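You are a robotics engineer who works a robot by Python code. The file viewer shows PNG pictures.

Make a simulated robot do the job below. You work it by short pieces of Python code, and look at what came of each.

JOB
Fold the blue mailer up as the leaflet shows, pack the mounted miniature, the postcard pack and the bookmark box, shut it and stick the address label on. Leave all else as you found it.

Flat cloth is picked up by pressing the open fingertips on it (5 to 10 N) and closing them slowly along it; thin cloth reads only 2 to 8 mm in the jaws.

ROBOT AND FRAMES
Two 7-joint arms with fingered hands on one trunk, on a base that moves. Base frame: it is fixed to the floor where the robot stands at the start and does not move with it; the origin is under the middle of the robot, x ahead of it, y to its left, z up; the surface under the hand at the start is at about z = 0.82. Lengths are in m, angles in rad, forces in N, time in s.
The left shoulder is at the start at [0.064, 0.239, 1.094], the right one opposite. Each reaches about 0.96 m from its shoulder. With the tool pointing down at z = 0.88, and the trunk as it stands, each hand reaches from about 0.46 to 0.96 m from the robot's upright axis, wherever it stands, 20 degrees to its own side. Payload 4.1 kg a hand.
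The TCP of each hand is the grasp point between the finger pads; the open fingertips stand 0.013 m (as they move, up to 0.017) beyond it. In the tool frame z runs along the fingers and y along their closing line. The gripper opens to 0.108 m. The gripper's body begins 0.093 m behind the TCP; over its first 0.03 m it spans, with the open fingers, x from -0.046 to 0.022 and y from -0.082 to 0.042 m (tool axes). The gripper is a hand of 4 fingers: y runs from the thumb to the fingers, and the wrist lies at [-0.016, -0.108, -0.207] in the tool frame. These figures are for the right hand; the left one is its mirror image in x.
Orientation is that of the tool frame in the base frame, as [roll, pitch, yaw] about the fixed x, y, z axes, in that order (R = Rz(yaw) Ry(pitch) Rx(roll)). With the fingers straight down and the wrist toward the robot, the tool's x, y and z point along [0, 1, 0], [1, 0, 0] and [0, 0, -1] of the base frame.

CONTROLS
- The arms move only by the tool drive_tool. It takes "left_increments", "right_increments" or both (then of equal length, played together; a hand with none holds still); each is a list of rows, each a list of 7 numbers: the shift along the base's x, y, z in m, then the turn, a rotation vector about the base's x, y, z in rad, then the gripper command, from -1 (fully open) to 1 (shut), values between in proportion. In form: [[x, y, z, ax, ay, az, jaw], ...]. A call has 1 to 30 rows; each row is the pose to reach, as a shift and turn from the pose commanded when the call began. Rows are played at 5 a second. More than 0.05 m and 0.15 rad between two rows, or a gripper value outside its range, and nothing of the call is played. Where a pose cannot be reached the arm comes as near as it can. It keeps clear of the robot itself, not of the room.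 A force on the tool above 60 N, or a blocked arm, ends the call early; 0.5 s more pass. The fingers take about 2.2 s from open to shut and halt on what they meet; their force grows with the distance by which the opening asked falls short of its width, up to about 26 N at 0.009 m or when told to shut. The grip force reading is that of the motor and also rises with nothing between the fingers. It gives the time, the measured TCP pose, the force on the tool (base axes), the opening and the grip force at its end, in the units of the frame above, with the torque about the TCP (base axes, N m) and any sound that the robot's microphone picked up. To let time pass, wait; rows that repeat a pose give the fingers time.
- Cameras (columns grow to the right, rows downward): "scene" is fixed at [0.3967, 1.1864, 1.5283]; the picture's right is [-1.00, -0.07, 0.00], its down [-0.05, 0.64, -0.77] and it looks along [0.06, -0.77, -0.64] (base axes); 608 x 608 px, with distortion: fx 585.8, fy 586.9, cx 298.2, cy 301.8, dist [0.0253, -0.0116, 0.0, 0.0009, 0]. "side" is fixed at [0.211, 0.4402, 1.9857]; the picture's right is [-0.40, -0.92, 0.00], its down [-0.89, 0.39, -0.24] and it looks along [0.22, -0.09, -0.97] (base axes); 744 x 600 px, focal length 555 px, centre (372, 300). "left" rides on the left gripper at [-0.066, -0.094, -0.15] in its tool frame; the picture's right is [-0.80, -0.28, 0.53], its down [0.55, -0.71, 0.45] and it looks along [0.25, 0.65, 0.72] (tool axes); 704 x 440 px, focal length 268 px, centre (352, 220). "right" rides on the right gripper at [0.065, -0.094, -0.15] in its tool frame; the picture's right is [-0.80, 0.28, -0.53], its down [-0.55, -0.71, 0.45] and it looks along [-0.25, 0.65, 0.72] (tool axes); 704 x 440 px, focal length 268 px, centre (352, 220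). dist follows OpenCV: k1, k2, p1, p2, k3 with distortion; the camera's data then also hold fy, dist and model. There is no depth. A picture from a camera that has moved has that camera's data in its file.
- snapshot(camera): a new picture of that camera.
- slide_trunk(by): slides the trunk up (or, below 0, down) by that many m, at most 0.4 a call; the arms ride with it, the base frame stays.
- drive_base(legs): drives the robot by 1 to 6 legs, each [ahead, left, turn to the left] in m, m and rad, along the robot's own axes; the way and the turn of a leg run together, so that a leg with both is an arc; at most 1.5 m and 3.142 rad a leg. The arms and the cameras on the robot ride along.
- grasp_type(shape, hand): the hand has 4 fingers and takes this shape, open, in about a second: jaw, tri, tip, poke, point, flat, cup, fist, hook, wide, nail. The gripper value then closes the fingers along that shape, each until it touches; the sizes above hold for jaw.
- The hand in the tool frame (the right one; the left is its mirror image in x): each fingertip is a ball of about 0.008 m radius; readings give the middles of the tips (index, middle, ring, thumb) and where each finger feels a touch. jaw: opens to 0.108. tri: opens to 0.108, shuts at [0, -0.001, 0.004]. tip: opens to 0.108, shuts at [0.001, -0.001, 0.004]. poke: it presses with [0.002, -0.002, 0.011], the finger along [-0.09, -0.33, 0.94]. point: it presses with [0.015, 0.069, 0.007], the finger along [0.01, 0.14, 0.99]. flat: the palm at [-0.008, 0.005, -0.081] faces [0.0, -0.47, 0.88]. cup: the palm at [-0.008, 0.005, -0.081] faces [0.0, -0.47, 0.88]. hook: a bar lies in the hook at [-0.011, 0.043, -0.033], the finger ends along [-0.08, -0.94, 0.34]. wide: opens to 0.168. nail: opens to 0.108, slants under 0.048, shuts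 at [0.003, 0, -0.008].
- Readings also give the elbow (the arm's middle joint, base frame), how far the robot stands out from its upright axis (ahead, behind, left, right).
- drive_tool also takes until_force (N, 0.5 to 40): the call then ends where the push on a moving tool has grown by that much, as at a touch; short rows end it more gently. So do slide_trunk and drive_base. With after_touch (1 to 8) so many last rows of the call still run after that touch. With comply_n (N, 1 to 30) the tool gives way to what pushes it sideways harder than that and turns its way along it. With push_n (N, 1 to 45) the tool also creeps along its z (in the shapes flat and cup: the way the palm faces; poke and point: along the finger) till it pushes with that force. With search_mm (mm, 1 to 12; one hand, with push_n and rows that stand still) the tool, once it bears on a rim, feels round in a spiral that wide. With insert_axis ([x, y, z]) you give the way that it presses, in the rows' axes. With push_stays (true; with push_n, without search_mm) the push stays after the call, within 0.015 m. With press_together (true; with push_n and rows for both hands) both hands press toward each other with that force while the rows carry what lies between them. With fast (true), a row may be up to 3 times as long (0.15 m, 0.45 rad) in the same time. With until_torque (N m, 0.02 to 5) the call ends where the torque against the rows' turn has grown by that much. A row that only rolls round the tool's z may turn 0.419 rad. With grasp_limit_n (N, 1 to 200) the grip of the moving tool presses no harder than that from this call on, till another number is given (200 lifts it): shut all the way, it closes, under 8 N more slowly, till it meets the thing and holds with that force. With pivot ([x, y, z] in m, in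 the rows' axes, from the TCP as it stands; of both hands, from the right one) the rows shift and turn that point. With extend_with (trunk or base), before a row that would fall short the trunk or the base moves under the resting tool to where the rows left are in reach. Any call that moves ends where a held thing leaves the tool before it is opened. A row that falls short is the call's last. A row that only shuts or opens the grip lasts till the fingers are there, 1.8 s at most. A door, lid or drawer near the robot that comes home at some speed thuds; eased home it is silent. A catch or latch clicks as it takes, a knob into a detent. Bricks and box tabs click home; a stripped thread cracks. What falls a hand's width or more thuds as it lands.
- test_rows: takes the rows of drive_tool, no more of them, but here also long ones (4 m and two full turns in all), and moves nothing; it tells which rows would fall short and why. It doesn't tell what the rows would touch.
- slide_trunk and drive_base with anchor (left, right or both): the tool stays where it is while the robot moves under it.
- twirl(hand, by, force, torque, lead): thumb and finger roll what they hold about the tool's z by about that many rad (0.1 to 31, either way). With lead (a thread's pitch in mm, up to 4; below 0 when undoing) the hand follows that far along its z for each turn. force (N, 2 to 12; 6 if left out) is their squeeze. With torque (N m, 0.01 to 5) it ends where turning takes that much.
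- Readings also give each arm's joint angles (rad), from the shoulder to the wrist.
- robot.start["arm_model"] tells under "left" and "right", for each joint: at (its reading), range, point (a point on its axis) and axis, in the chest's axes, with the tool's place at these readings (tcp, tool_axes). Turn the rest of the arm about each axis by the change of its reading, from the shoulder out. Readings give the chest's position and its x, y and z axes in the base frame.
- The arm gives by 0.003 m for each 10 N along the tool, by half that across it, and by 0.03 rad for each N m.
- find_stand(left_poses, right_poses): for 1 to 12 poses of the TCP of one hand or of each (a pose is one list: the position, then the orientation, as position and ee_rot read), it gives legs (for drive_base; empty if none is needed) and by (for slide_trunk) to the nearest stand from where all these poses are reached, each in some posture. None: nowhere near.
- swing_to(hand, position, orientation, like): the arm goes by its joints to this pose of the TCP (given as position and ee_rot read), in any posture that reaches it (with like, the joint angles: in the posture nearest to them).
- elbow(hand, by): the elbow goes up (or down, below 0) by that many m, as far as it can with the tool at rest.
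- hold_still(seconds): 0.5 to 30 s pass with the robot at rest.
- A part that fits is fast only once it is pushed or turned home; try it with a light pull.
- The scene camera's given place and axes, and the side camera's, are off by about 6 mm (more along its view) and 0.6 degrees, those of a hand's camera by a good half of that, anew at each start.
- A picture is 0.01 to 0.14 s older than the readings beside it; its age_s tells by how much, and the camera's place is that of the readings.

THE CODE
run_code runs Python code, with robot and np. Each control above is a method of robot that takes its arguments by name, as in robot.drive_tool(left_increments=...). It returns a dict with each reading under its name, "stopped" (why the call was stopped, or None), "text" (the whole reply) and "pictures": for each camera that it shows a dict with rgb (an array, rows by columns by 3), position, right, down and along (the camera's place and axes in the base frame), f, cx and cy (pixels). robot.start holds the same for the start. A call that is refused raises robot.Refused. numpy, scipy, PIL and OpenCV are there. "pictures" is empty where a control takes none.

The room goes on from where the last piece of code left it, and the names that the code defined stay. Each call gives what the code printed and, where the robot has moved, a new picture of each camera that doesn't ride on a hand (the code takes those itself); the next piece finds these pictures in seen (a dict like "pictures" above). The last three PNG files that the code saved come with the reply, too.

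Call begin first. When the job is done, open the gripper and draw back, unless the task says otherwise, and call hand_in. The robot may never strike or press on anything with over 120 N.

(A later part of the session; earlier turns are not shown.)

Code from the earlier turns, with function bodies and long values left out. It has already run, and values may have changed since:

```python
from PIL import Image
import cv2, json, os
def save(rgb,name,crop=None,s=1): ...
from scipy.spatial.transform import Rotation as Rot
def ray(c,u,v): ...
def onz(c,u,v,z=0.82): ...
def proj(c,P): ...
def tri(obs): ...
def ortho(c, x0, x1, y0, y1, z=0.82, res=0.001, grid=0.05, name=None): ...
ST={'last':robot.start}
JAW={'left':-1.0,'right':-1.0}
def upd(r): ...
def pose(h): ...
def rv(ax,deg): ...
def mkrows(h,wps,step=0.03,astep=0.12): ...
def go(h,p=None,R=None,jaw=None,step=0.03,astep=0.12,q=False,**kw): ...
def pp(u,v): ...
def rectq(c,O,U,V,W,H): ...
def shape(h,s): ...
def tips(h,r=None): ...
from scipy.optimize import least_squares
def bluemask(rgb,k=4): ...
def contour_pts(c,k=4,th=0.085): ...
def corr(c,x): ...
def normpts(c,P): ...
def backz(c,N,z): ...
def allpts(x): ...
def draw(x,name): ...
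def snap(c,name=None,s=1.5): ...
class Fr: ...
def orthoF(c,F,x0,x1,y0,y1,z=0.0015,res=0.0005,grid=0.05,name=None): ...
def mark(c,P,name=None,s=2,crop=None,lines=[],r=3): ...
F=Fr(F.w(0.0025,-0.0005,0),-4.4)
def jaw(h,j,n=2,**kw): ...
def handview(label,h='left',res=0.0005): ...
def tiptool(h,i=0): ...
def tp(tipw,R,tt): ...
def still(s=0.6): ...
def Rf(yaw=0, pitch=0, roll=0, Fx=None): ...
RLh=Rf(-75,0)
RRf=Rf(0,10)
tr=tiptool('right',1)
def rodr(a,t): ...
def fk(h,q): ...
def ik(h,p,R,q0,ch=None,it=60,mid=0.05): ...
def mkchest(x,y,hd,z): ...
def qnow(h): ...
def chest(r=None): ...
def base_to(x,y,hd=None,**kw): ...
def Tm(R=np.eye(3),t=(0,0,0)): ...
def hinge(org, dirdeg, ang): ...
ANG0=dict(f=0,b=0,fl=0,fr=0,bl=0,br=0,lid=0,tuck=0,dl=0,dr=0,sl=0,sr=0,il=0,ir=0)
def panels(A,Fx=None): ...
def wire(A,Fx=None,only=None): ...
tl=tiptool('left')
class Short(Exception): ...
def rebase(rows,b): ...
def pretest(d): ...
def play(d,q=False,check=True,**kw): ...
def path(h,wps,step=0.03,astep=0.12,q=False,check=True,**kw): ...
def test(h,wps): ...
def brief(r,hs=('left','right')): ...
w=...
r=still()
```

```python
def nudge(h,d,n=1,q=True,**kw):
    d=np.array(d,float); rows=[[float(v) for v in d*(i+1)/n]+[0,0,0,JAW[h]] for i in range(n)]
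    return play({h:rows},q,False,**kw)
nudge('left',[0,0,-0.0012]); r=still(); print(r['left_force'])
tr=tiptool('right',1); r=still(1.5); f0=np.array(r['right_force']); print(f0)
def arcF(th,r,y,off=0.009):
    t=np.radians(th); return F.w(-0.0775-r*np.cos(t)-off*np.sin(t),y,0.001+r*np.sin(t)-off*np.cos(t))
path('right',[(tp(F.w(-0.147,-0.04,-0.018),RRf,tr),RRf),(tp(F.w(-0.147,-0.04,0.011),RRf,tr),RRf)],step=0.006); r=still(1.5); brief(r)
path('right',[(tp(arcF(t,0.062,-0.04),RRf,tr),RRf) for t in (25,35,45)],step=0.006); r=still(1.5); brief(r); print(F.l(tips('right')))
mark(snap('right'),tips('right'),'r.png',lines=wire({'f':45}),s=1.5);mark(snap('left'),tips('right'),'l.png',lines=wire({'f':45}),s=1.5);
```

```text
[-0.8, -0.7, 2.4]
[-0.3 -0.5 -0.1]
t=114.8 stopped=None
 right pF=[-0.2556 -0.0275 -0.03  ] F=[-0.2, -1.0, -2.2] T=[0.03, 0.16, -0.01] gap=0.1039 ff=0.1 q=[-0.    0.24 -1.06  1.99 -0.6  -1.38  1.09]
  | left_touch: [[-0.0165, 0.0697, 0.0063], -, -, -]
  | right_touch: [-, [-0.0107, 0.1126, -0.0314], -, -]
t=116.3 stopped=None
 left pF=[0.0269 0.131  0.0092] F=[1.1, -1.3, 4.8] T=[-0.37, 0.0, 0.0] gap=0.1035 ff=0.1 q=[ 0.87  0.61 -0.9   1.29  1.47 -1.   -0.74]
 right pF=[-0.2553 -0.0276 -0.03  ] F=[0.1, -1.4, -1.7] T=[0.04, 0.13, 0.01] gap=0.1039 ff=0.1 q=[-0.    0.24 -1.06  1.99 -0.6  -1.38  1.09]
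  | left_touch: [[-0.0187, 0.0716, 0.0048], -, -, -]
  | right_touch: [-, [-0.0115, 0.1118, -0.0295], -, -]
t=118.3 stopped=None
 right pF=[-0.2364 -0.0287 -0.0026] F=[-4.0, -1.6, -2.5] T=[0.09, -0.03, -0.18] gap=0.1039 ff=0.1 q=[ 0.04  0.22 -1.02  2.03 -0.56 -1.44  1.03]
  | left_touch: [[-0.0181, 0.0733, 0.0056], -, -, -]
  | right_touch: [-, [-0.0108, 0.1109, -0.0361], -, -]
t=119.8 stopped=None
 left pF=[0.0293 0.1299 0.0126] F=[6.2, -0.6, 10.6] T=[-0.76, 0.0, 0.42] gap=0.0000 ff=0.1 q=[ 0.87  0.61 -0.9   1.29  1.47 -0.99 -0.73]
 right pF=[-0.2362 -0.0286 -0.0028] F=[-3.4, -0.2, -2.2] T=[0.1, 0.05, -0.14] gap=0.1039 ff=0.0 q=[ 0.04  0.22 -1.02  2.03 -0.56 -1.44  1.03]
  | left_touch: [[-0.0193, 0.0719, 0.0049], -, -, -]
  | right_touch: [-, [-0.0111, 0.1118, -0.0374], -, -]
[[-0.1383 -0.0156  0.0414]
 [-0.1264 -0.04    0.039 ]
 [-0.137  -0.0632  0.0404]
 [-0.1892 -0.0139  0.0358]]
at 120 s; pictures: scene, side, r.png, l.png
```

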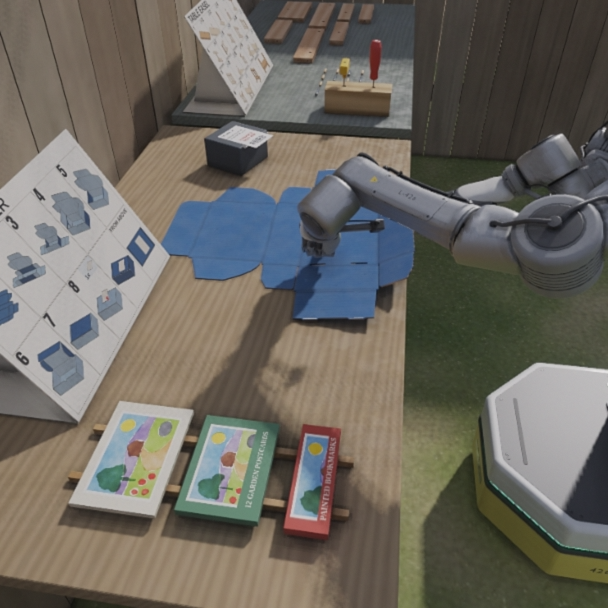

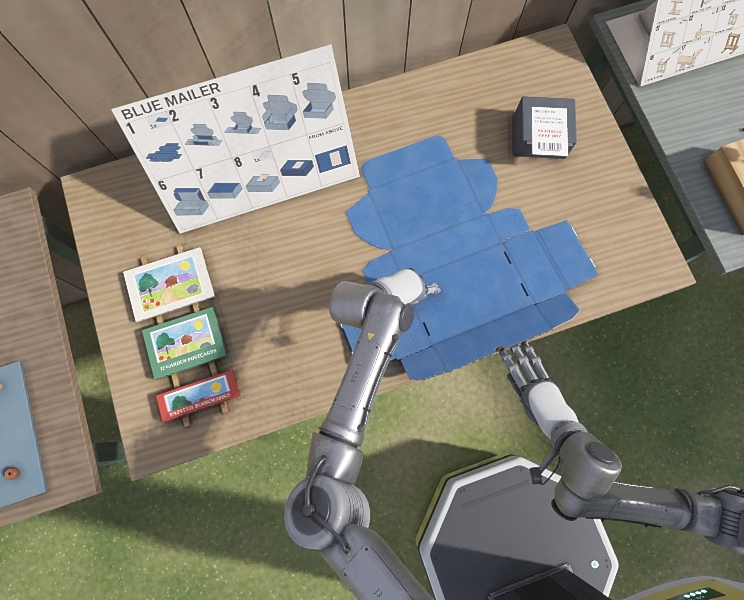

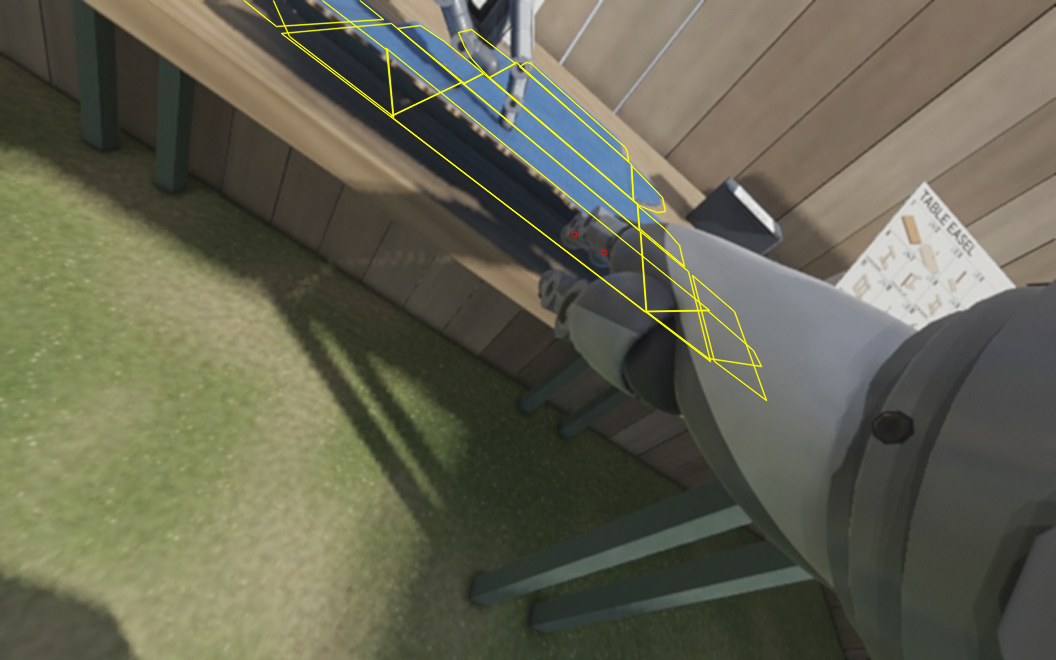

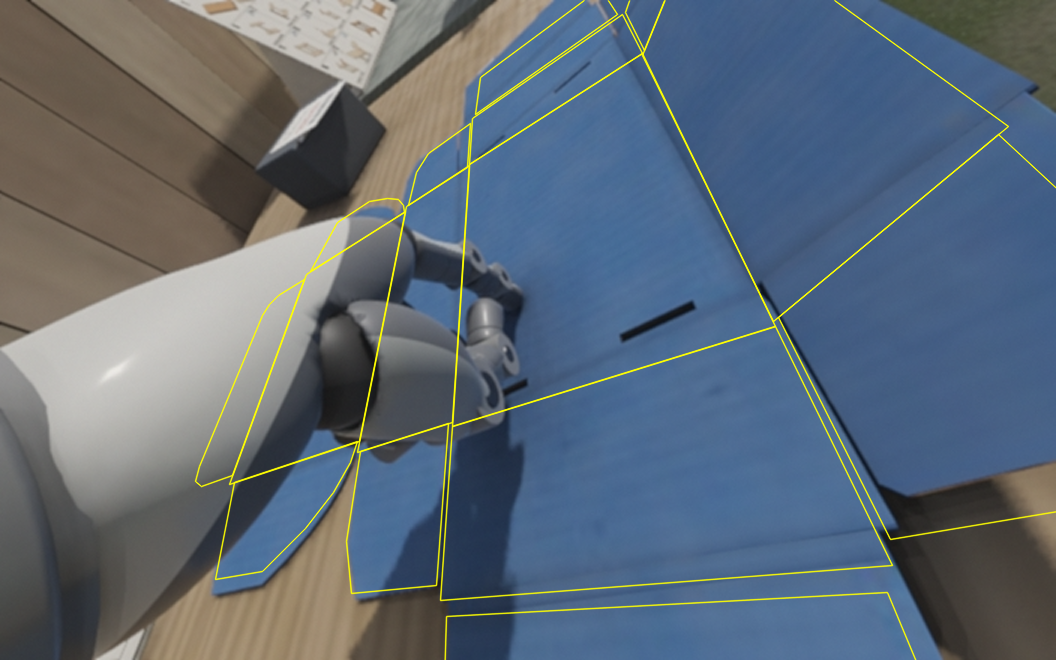

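```python
path('right',[(tp(F.w(-0.15,-0.04,0.015),RRf,tr),RRf),(tp(F.w(-0.19,-0.04,0.01),RRf,tr),RRf)],step=0.01); r=still(1.5); brief(r)
nudge('left',[0,0,0.06],3)
still()
def bluepts(c,k=2,th=0.085):
    s=bluemask(c['rgb'],k); m=(s>th).astype(np.uint8)
    return m
cS=snap('side'); cL=snap('left'); cR=snap('right'); cC=snap('scene')
orthoF(cS,F,-0.2,0.42,-0.32,0.32,name='o1.png')
mark(cR,tips('right'),'r.png',lines=wire({'f':15}),s=1.5);mark(cL,tips('right'),'l.png',lines=wire({'f':15}),s=1.5);
```

```text
t=122.1 stopped=None
 right pF=[-0.2983 -0.027  -0.0304] F=[-0.2, -0.5, -0.5] T=[0.0, 0.01, -0.04] gap=0.1039 ff=0.1 q=[-0.08  0.26 -1.12  2.04 -0.7  -1.39  1.12]
  | left_touch: [[-0.0175, 0.069, 0.0059], -, -, -]
t=123.6 stopped=None
 left pF=[0.0276 0.1322 0.0086] F=[-0.5, 1.3, 3.9] T=[-0.27, 0.05, -0.09] gap=0.1035 ff=0.0 q=[ 0.88  0.6  -0.9   1.29  1.47 -1.   -0.74]
 right pF=[-0.2983 -0.027  -0.0304] F=[-0.2, -0.5, 0.5] T=[-0.01, -0.03, 0.02] gap=0.1039 ff=0.1 q=[-0.08  0.26 -1.12  2.04 -0.69 -1.39  1.12]
  | left_touch: [[-0.0167, 0.0678, 0.0059], -, -, -]
at 125 s; pictures: scene, side, o1.png, r.png, l.png
```

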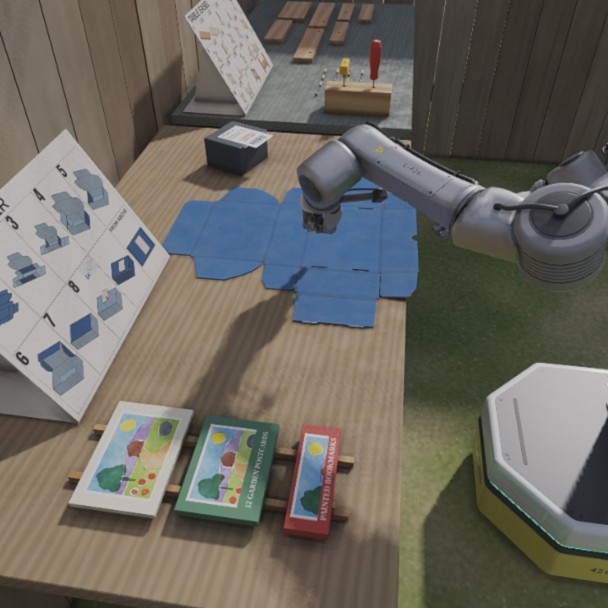

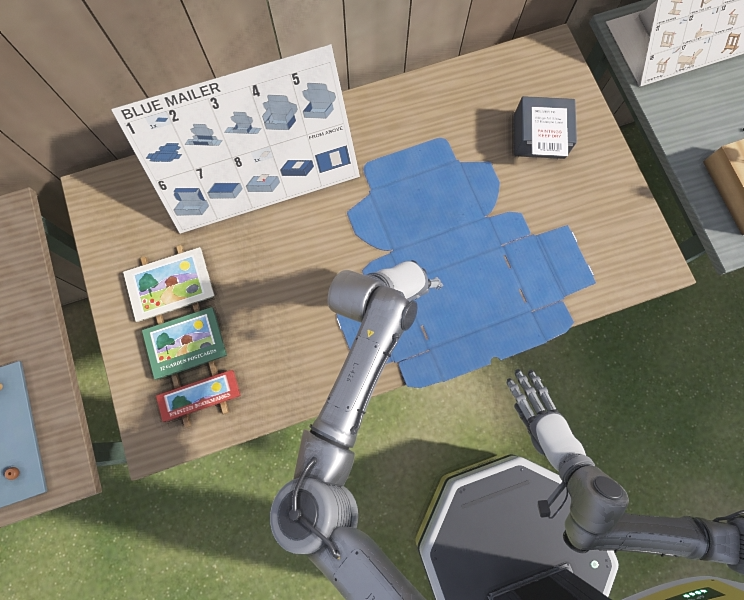

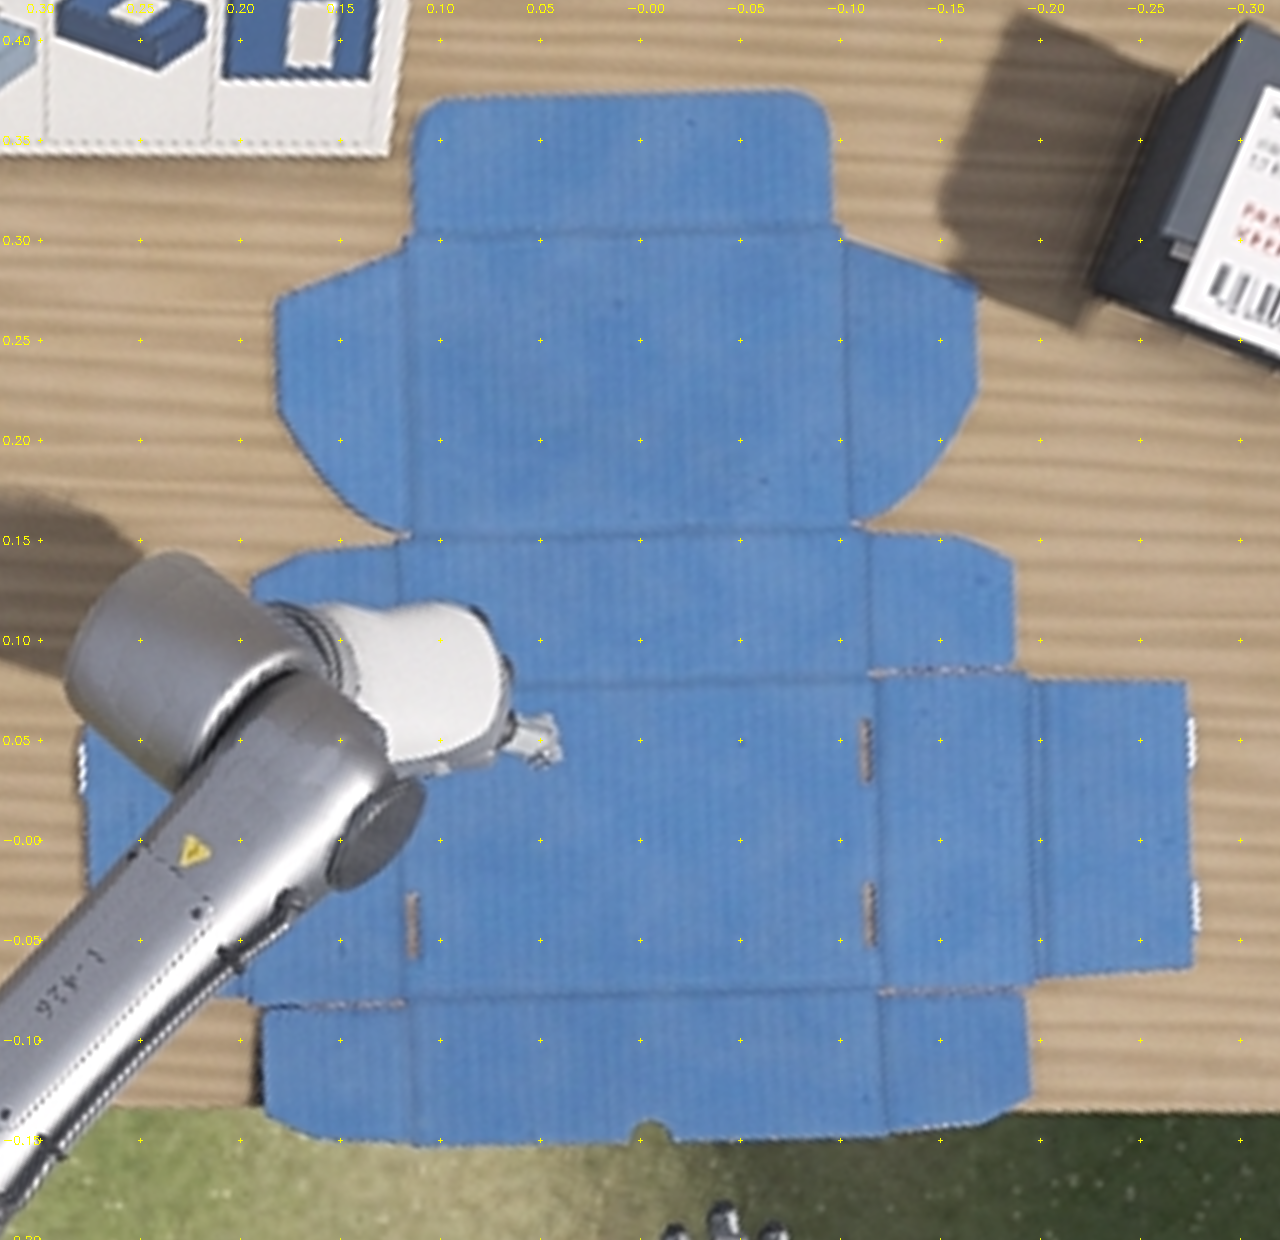

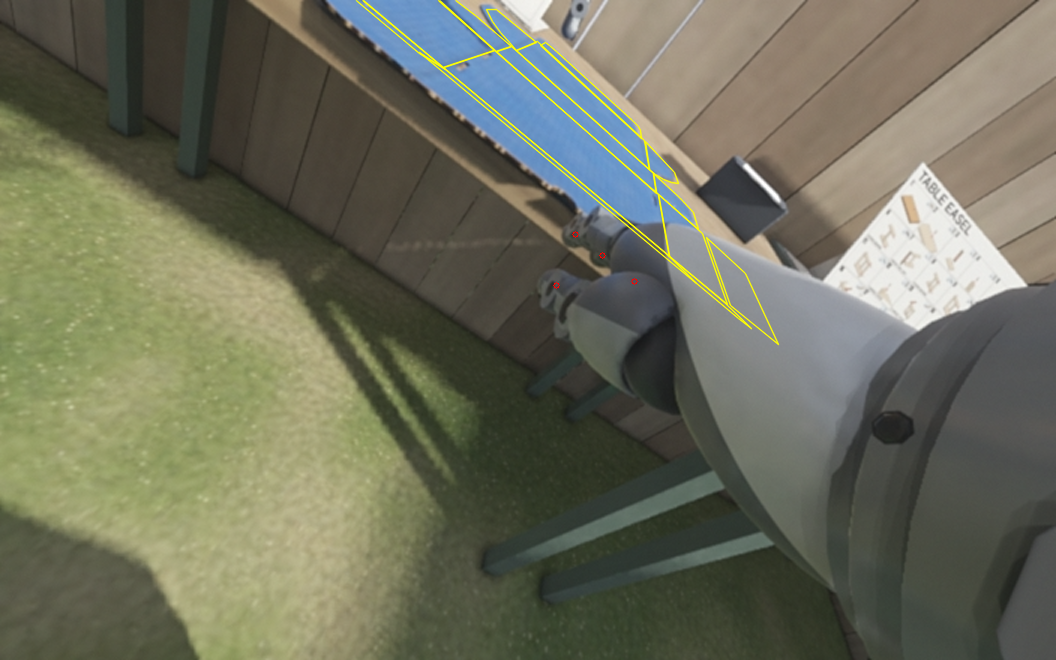

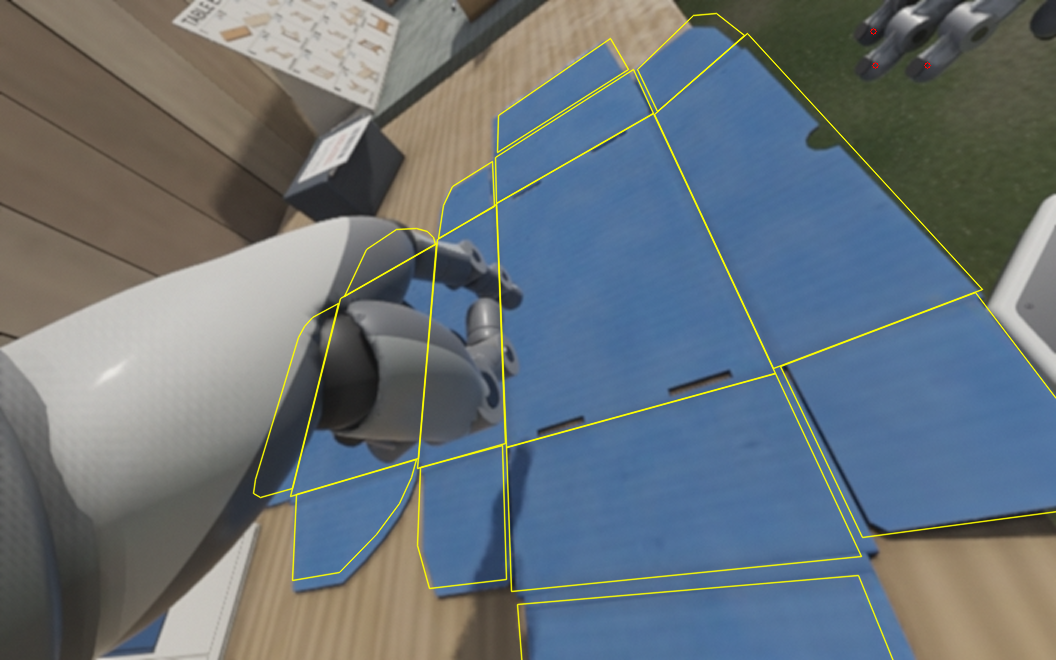

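```python
def outline_pts(c,k=2,th=0.085):
    s=bluemask(c['rgb'],k); m=(s>th).astype(np.uint8)
    m=cv2.morphologyEx(m,cv2.MORPH_OPEN,np.ones((3,3)))
    cs,_=cv2.findContours(m,cv2.RETR_LIST,cv2.CHAIN_APPROX_NONE); out=[]
    from scipy.ndimage import gaussian_filter1d as g
    H,W=s.shape
    for cc in cs:
        if cv2.contourArea(cc)<150*k*k: continue
        cc=g(cc[:,0,:].astype(float),2,axis=0,mode='wrap')
        t=np.roll(cc,-3,0)-np.roll(cc,3,0); t/=np.linalg.norm(t,axis=1,keepdims=True)+1e-9
        n=np.stack([-t[:,1],t[:,0]],1)
        samp=lambda P: s[np.clip(P[:,1],0,H-1).astype(int),np.clip(P[:,0],0,W-1).astype(int)]
        a=samp(cc+n*3*k); b=samp(cc-n*3*k)
        ok=(np.minimum(a,b)<-0.04)&(np.maximum(a,b)>0.13)&(cc[:,0]>3*k)&(cc[:,0]<W-3*k)&(cc[:,1]>3*k)&(cc[:,1]<H-3*k)
        out.append(((cc+0.5)/k-0.5)[ok][::5])
    return np.vstack(out) if out else np.zeros((0,2))
def segs(A,Fx):
    W=panels(A,Fx)[2]; a=np.vstack([w for w in W.values()]); b=np.vstack([np.roll(w,-1,0) for w in W.values()]); return a,b
def segdist(c,pts,a,b):
    za=(a-c['position'])@c['along']; zb=(b-c['position'])@c['along']; ok=(za>0.02)&(zb>0.02)
    A_=proj(c,a[ok]);B_=proj(c,b[ok]); D=B_-A_
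    t=np.clip(((pts[:,None]-A_)*D).sum(2)/((D*D).sum(1)+1e-9),0,1)
    return np.linalg.norm(pts[:,None]-(A_+t[...,None]*D),axis=2).min(1)
def fit(cams,A,free=(),pose_free=True,Fx=None,picks=(),gate=25,verbose=True):
    Fx=Fx or F; free=list(free); PT=[]
    a,b=segs(A,Fx)
    for c in cams:
        p=outline_pts(c); PT.append(p[segdist(c,p,a,b)<gate] if len(p) else p)
    def unpack(v):
        A2=dict(A); A2.update({k:v[3+i] for i,k in enumerate(free)})
        return A2,(Fr(Fx.o+[v[0]/1000,v[1]/1000,0],Fx.deg+v[2]) if pose_free else Fx)
    def res(v):
        A2,F2=unpack(v); a,b=segs(A2,F2); r=[segdist(c,p,a,b) for c,p in zip(cams,PT) if len(p)]
        if picks:
            T=panels(A2,F2)[0]
            for c,k,uv,px in picks: r.append(3*(proj(c,(T[k]@[uv[0],uv[1],0,1])[:3])[0]-px))
        return np.concatenate(r+[v[:3]*0.01])
    v=np.array([0,0,0]+[A.get(k,0) for k in free],float)
    for fs in (6,2,0.8):
        s=least_squares(res,v,loss='cauchy',f_scale=fs,diff_step=None,x_scale=1.0,max_nfev=25); v=s.x
    A2,F2=unpack(v)
    if verbose: print('fit: o',F2.o,'deg %.2f'%F2.deg,{k:round(A2[k],1) for k in free},'median px %.2f'%np.median(np.abs(s.fun)),'n',[len(p) for p in PT])
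    return A2,F2
A=dict(ANG0); A['f']=6
A,F=fit([cS,cL,cR,cC],A,['f'])
def show(A,cams=None,name='ov.png',Fx=None,only=None):
    cams=cams or [snap(k) for k in ('left','right')]
    Image.fromarray(np.vstack([mark(c,[],lines=wire(A,Fx,only),s=1.6) for c in cams])).save(name)
show(A,[cL,cR])
```

```text
fit: o [0.3871 0.1397 0.82  ] deg -3.05 {'f': np.float64(6.8)} median px 0.45 n [310, 448, 141, 229]
at 125 s; pictures: ov.png
```

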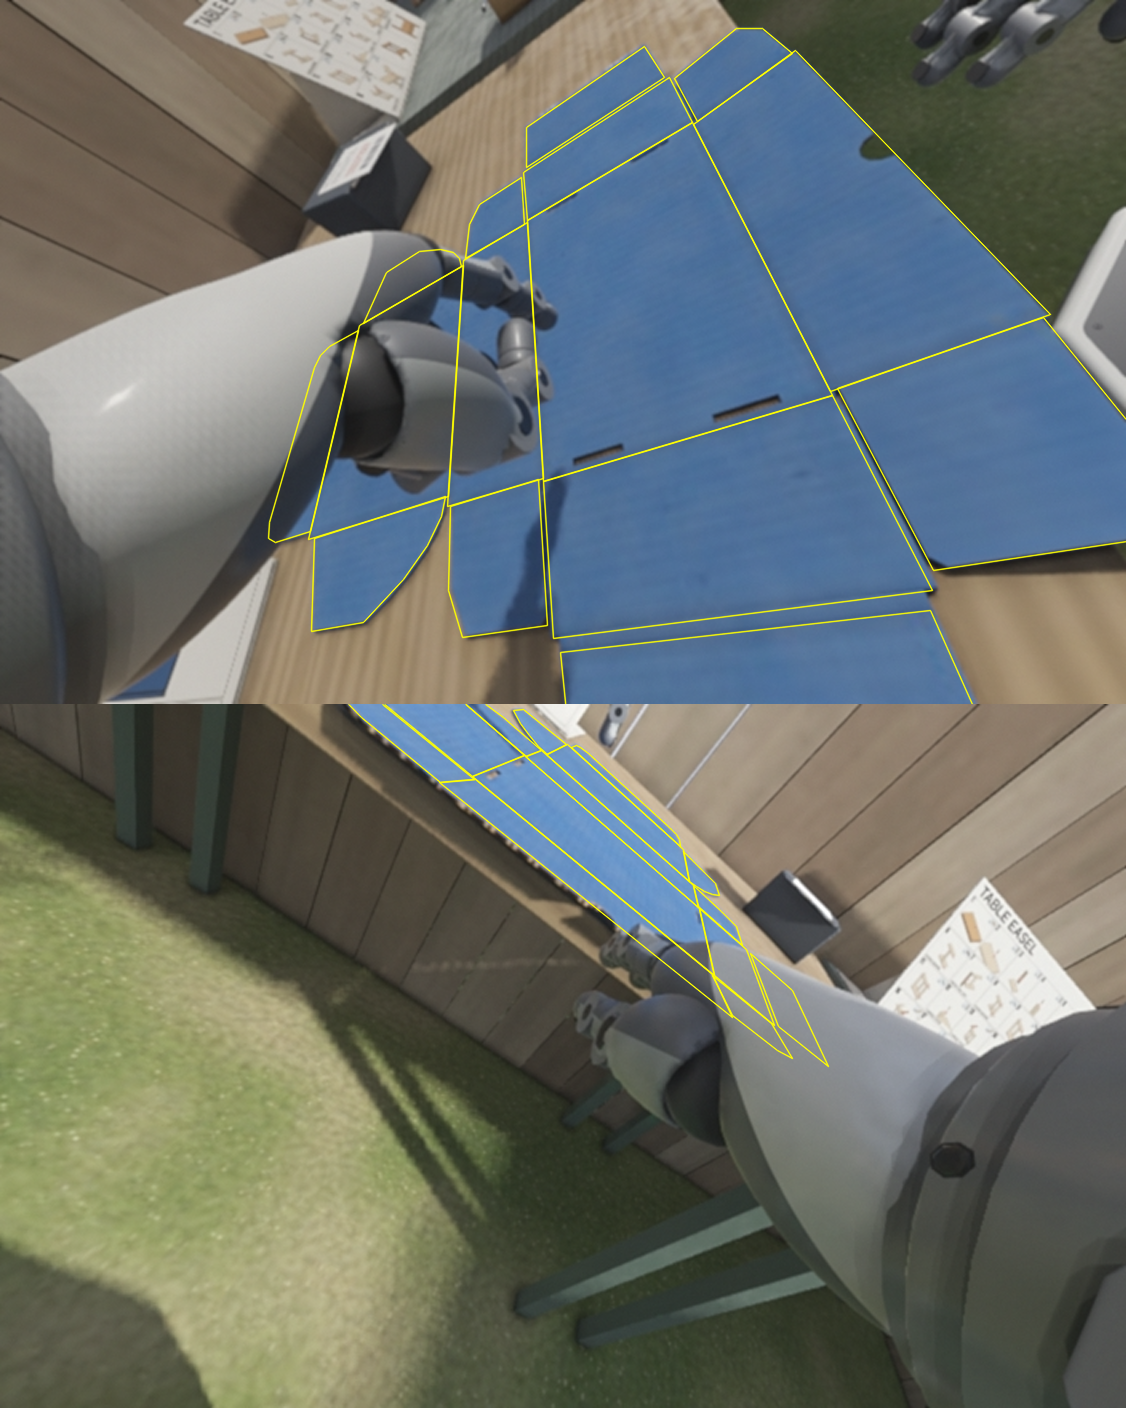

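```python
shape('left','jaw'); jaw('left',-0.4)
RLh=Rf(-88,0)
go('left',F.w(-0.012,0.02,0.04),RLh,q=True); still()
r=go('left',F.w(-0.012,0.02,0.0),RLh,step=0.003,until_force=12); r=still(); brief(r,['left']); print(F.l(tips('left')))
```

```text
left jaw tips [[-0.0087, 0.0616, 0.0044], [0.0105, 0.0586, 0.0054], [0.0304, 0.0504, 0.0017], [0.0069, -0.0563, 0.0024]] gap 0.1051
t=132.5 stopped=stopped in row 13 (left hand): the force on the tool changed by as much as was asked; the 
 left pF=[-0.0103  0.0195  0.0153] F=[0.2, 0.1, 2.3] T=[-0.11, -0.02, 0.03] gap=0.0744 ff=0.0 q=[ 0.92  0.47 -0.98  1.35  1.43 -1.03 -0.73]
  | left_touch: [-, [0.012, 0.0445, 0.0131], -, -]
t=133.1 stopped=None
 left pF=[-0.0115  0.0193  0.0159] F=[0.4, 0.5, 5.3] T=[-0.18, -0.03, 0.01] gap=0.0746 ff=0.1 q=[ 0.93  0.47 -0.98  1.34  1.44 -1.04 -0.73]
  | left_touch: [-, [0.0124, 0.0455, 0.0127], -, -]
[[-0.0195 -0.0265  0.0123]
 [ 0.0003 -0.0261  0.0119]
 [ 0.0169 -0.0257  0.0163]
 [-0.0081  0.0648  0.0119]]
at 133 s; pictures: scene, side
```

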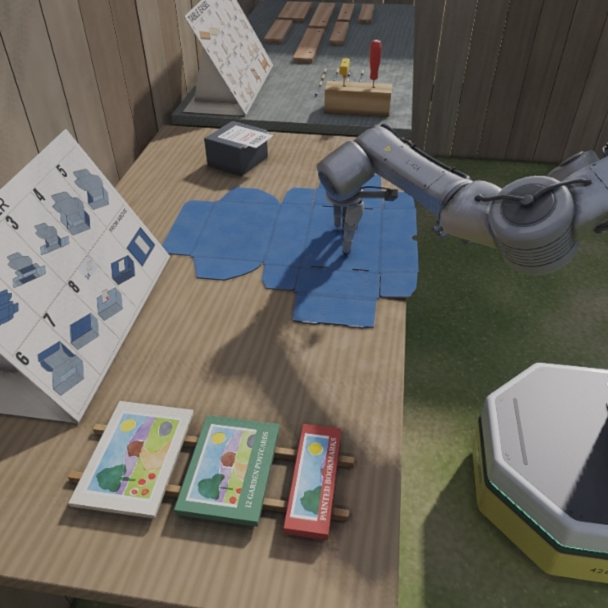

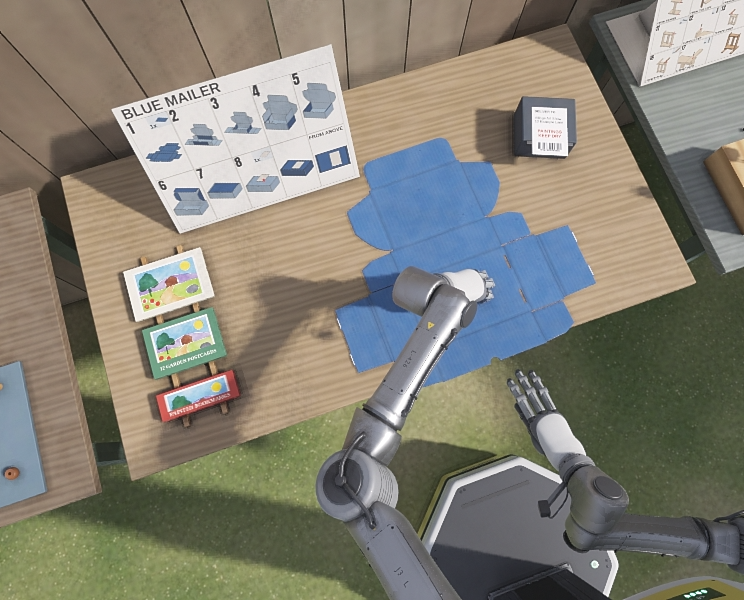

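```python
def press(h,target,dirv=(0,0,-1),k=3000.,maxd=0.012):
    d=np.array(dirv,float); tot=0
    for i in range(6):
        r=still(0.6); f=-np.dot(r[h+'_force'],d)
        if f>target*0.88: break
        s=min((target-f)/k,0.003,maxd-tot); tot+=s
        if s<=0: break
        nudge(h,d*s)
    print(h,'press %.1f N after %.4f'%(f,tot),[l for l in r['text'].split('\n') if l.startswith(h+'_touch')]); return r
press('left',16)
RRf=Rf(0,10); yp=-0.03
path('right',[(tp(F.w(-0.18,yp,-0.014),RRf,tr),RRf),(tp(F.w(-0.149,yp,-0.014),RRf,tr),RRf),(tp(F.w(-0.149,yp,0.011),RRf,tr),RRf)],step=0.008,q=True)
for ts in ((25,35,45),(55,65),(75,85,90)):
    path('right',[(tp(arcF(t,0.060,yp),RRf,tr),RRf) for t in ts],step=0.006,q=True); r=still(1.2); brief(r); print(F.l(tips('right')[1]))
A['f']=90; show(A)
```

```text
left press 15.3 N after 0.0060 ['left_touch: [[-0.0132, 0.0456, 0.0129], [0.012, 0.044, 0.0134], -, [0.0007, -0.0502, 0.0125]]']
t=142.1 stopped=None
 left pF=[-0.0123  0.0174  0.0159] F=[1.5, 0.3, 14.9] T=[-0.04, 0.03, -0.05] gap=0.0736 ff=0.9 q=[ 0.93  0.47 -0.98  1.34  1.43 -1.04 -0.73]
 right pF=[-0.2345 -0.0179 -0.0036] F=[-1.9, -0.3, -3.3] T=[0.08, 0.21, -0.08] gap=0.1036 ff=0.0 q=[ 0.06  0.22 -1.03  2.02 -0.54 -1.43  1.02]
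  | left_touch: [[-0.013, 0.0462, 0.0137], [0.0122, 0.0455, 0.0115], -, [0.0013, -0.0508, 0.0123]]
  | right_touch: [-, [-0.0107, 0.1209, -0.0287], -, -]
[-0.1245 -0.0295  0.0378]
t=144.6 stopped=None
 left pF=[-0.0123  0.0174  0.0159] F=[0.8, 0.0, 15.7] T=[-0.06, 0.03, -0.01] gap=0.0736 ff=0.5 q=[ 0.93  0.47 -0.98  1.34  1.43 -1.04 -0.73]
 right pF=[-0.2202 -0.0185  0.01  ] F=[-2.8, 0.1, -2.5] T=[0.07, 0.24, -0.03] gap=0.1036 ff=0.2 q=[ 0.09  0.21 -1.    2.04 -0.5  -1.45  0.99]
  | left_touch: [[-0.0126, 0.0459, 0.0129], [0.0128, 0.0449, 0.0118], -, [0.0009, -0.0511, 0.0124]]
  | right_touch: [-, [-0.0115, 0.1218, -0.026], -, -]
[-0.1111 -0.0289  0.0548]
t=147.3 stopped=None
 left pF=[-0.0124  0.0175  0.0159] F=[1.4, -0.1, 14.2] T=[-0.04, 0.01, -0.01] gap=0.0736 ff=0.5 q=[ 0.93  0.47 -0.98  1.34  1.43 -1.04 -0.73]
 right pF=[-0.1956 -0.0189  0.0209] F=[-2.0, 0.5, -1.2] T=[-0.03, -0.05, 0.03] gap=0.1036 ff=0.0 q=[ 0.16  0.21 -0.98  2.01 -0.45 -1.48  1.  ]
  | left_touch: [[-0.0131, 0.0463, 0.0133], [0.012, 0.0453, 0.0117], -, [0.0011, -0.0512, 0.012]]
  | right_touch: [-, [-0.008, 0.125, -0.022], -, -]
[-0.0859 -0.0308  0.0643]
at 147 s; pictures: scene, side, ov.png
```

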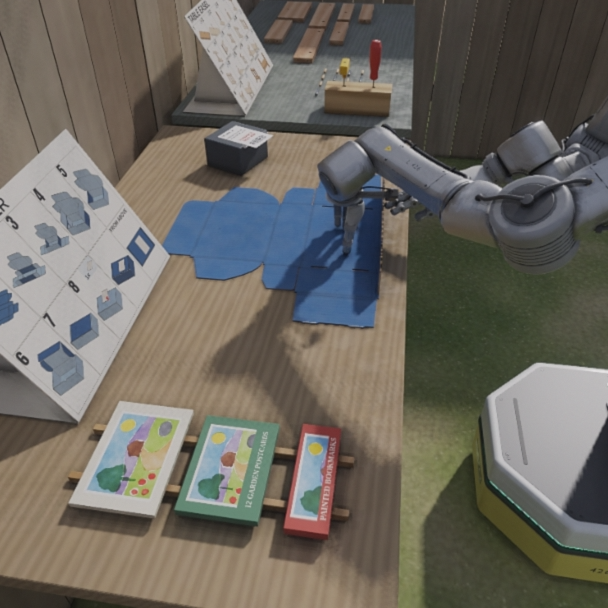

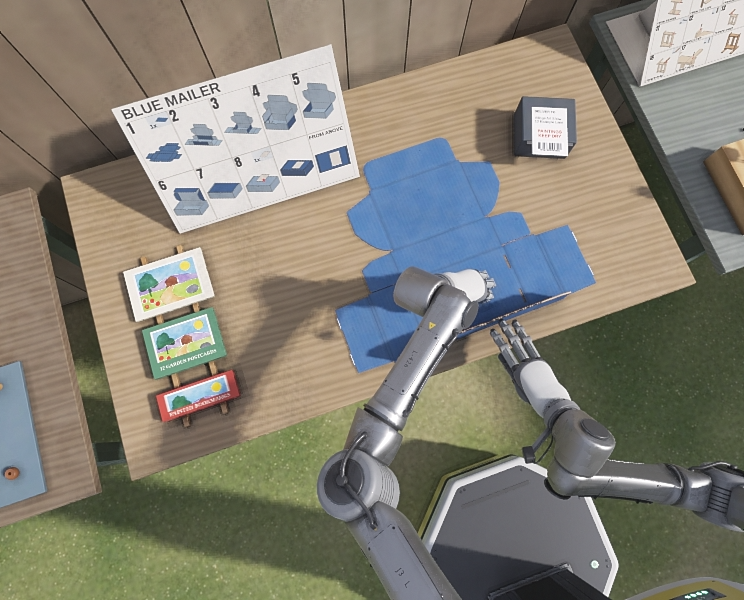

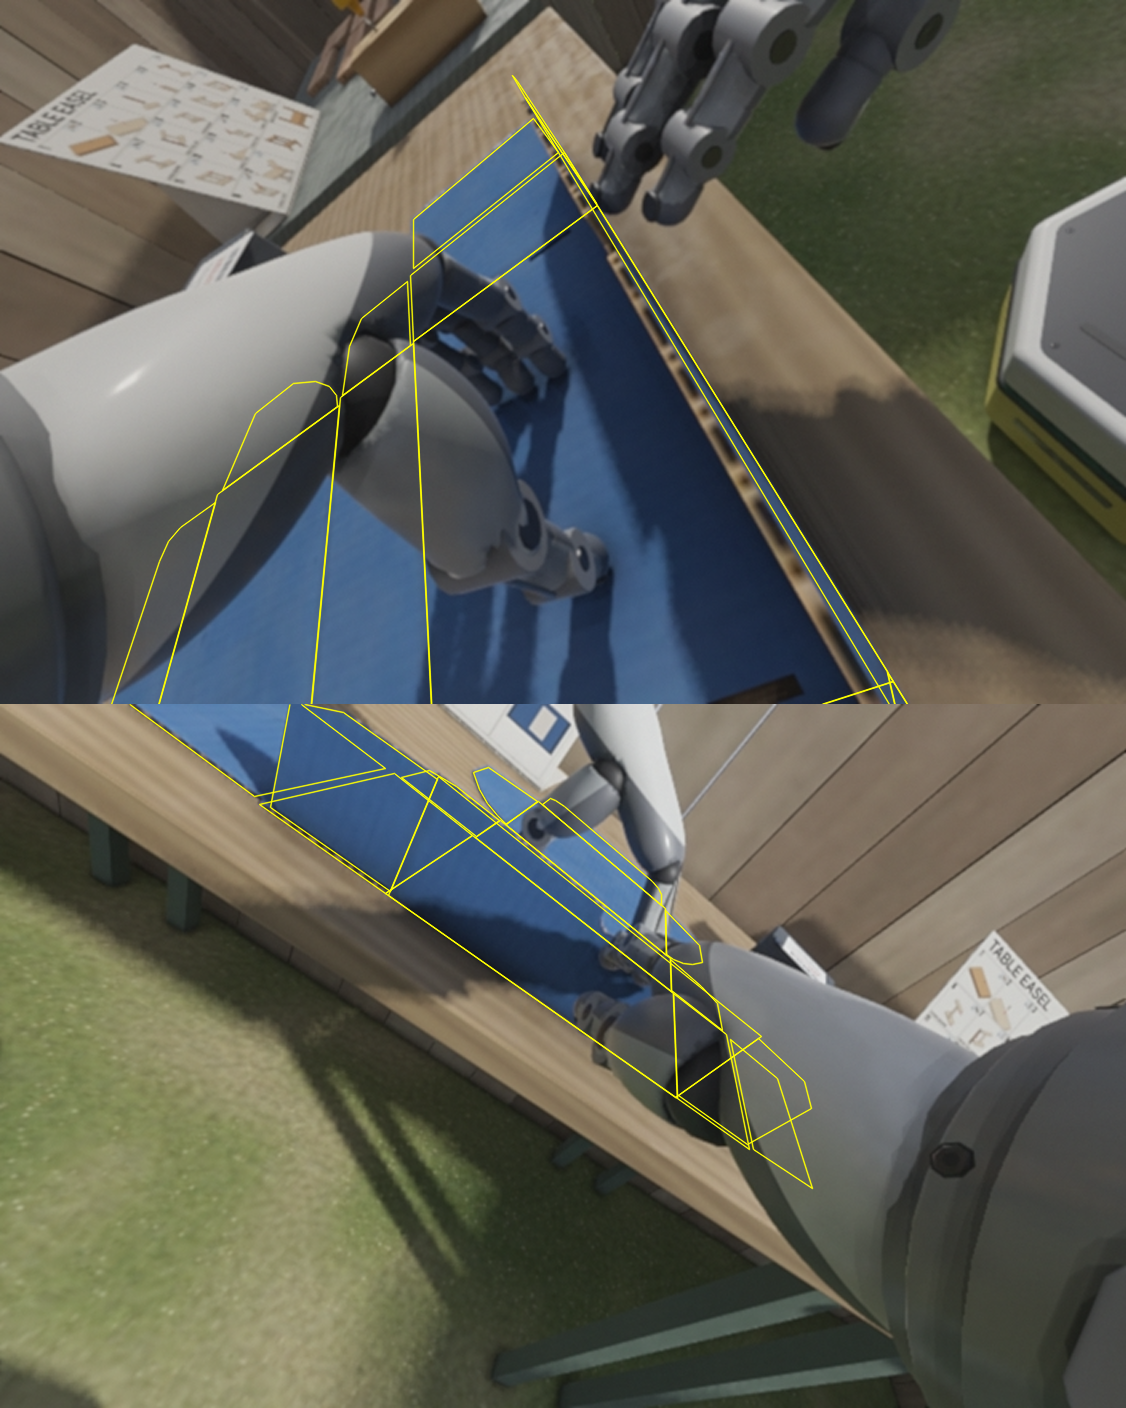

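```python
path('right',[(tp(F.w(-0.15,yp,0.055),RRf,tr),RRf)],step=0.01,q=True); still(1.0)
A['f']=62; cams=[snap(k) for k in ('left','right','side','scene')]; A,_=fit(cams,A,['f'],pose_free=False)
still(3.0); cams=[snap(k) for k in ('left','right','side','scene')]; A,_=fit(cams,A,['f'],pose_free=False)
show(A,cams[:2],'ov0.png')
path('right',[(tp(arcF(t,0.056,yp),RRf,tr),RRf) for t in (70,80,90,100,110,116)],step=0.006,q=True); r=still(1.2); brief(r)
A['f']=118; cams=[snap(k) for k in ('left','right','side','scene')]; A,_=fit(cams,A,['f'],pose_free=False); show(A,cams[:2],'ov1.png')
path('right',[(tp(F.w(-0.13,yp,0.058),RRf,tr),RRf)],step=0.01,q=True); still(1.0)
A['f']=88; cams=[snap(k) for k in ('left','right','side','scene')]; A,_=fit(cams,A,['f'],pose_free=False); show(A,cams[:2],'ov2.png')
```

```text
fit: o [0.3871 0.1397 0.82  ] deg -3.05 {'f': np.float64(62.7)} median px 0.52 n [252, 184, 319, 241]
fit: o [0.3871 0.1397 0.82  ] deg -3.05 {'f': np.float64(62.7)} median px 0.54 n [251, 192, 318, 242]
t=158.3 stopped=None
 left pF=[-0.0124  0.0174  0.0159] F=[0.8, 0.6, 14.7] T=[-0.1, 0.05, -0.02] gap=0.0737 ff=0.7 q=[ 0.93  0.47 -0.98  1.34  1.43 -1.04 -0.73]
 right pF=[-0.1677 -0.0183  0.014 ] F=[-2.2, -0.3, -0.1] T=[0.02, -0.2, -0.05] gap=0.1036 ff=0.1 q=[ 0.21  0.21 -0.96  1.95 -0.42 -1.44  1.01]
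  | left_touch: [[-0.0129, 0.046, 0.0119], [0.0114, 0.045, 0.0122], -, [0.0015, -0.0512, 0.0118]]
  | right_touch: [-, [-0.0069, 0.1251, -0.0239], -, -]
fit: o [0.3871 0.1397 0.82  ] deg -3.05 {'f': np.float64(113.7)} median px 0.55 n [347, 188, 294, 228]
fit: o [0.3871 0.1397 0.82  ] deg -3.05 {'f': np.float64(81.3)} median px 0.47 n [140, 179, 307, 236]
at 161 s; pictures: scene, side, ov0.png, ov1.png, ov2.png
```

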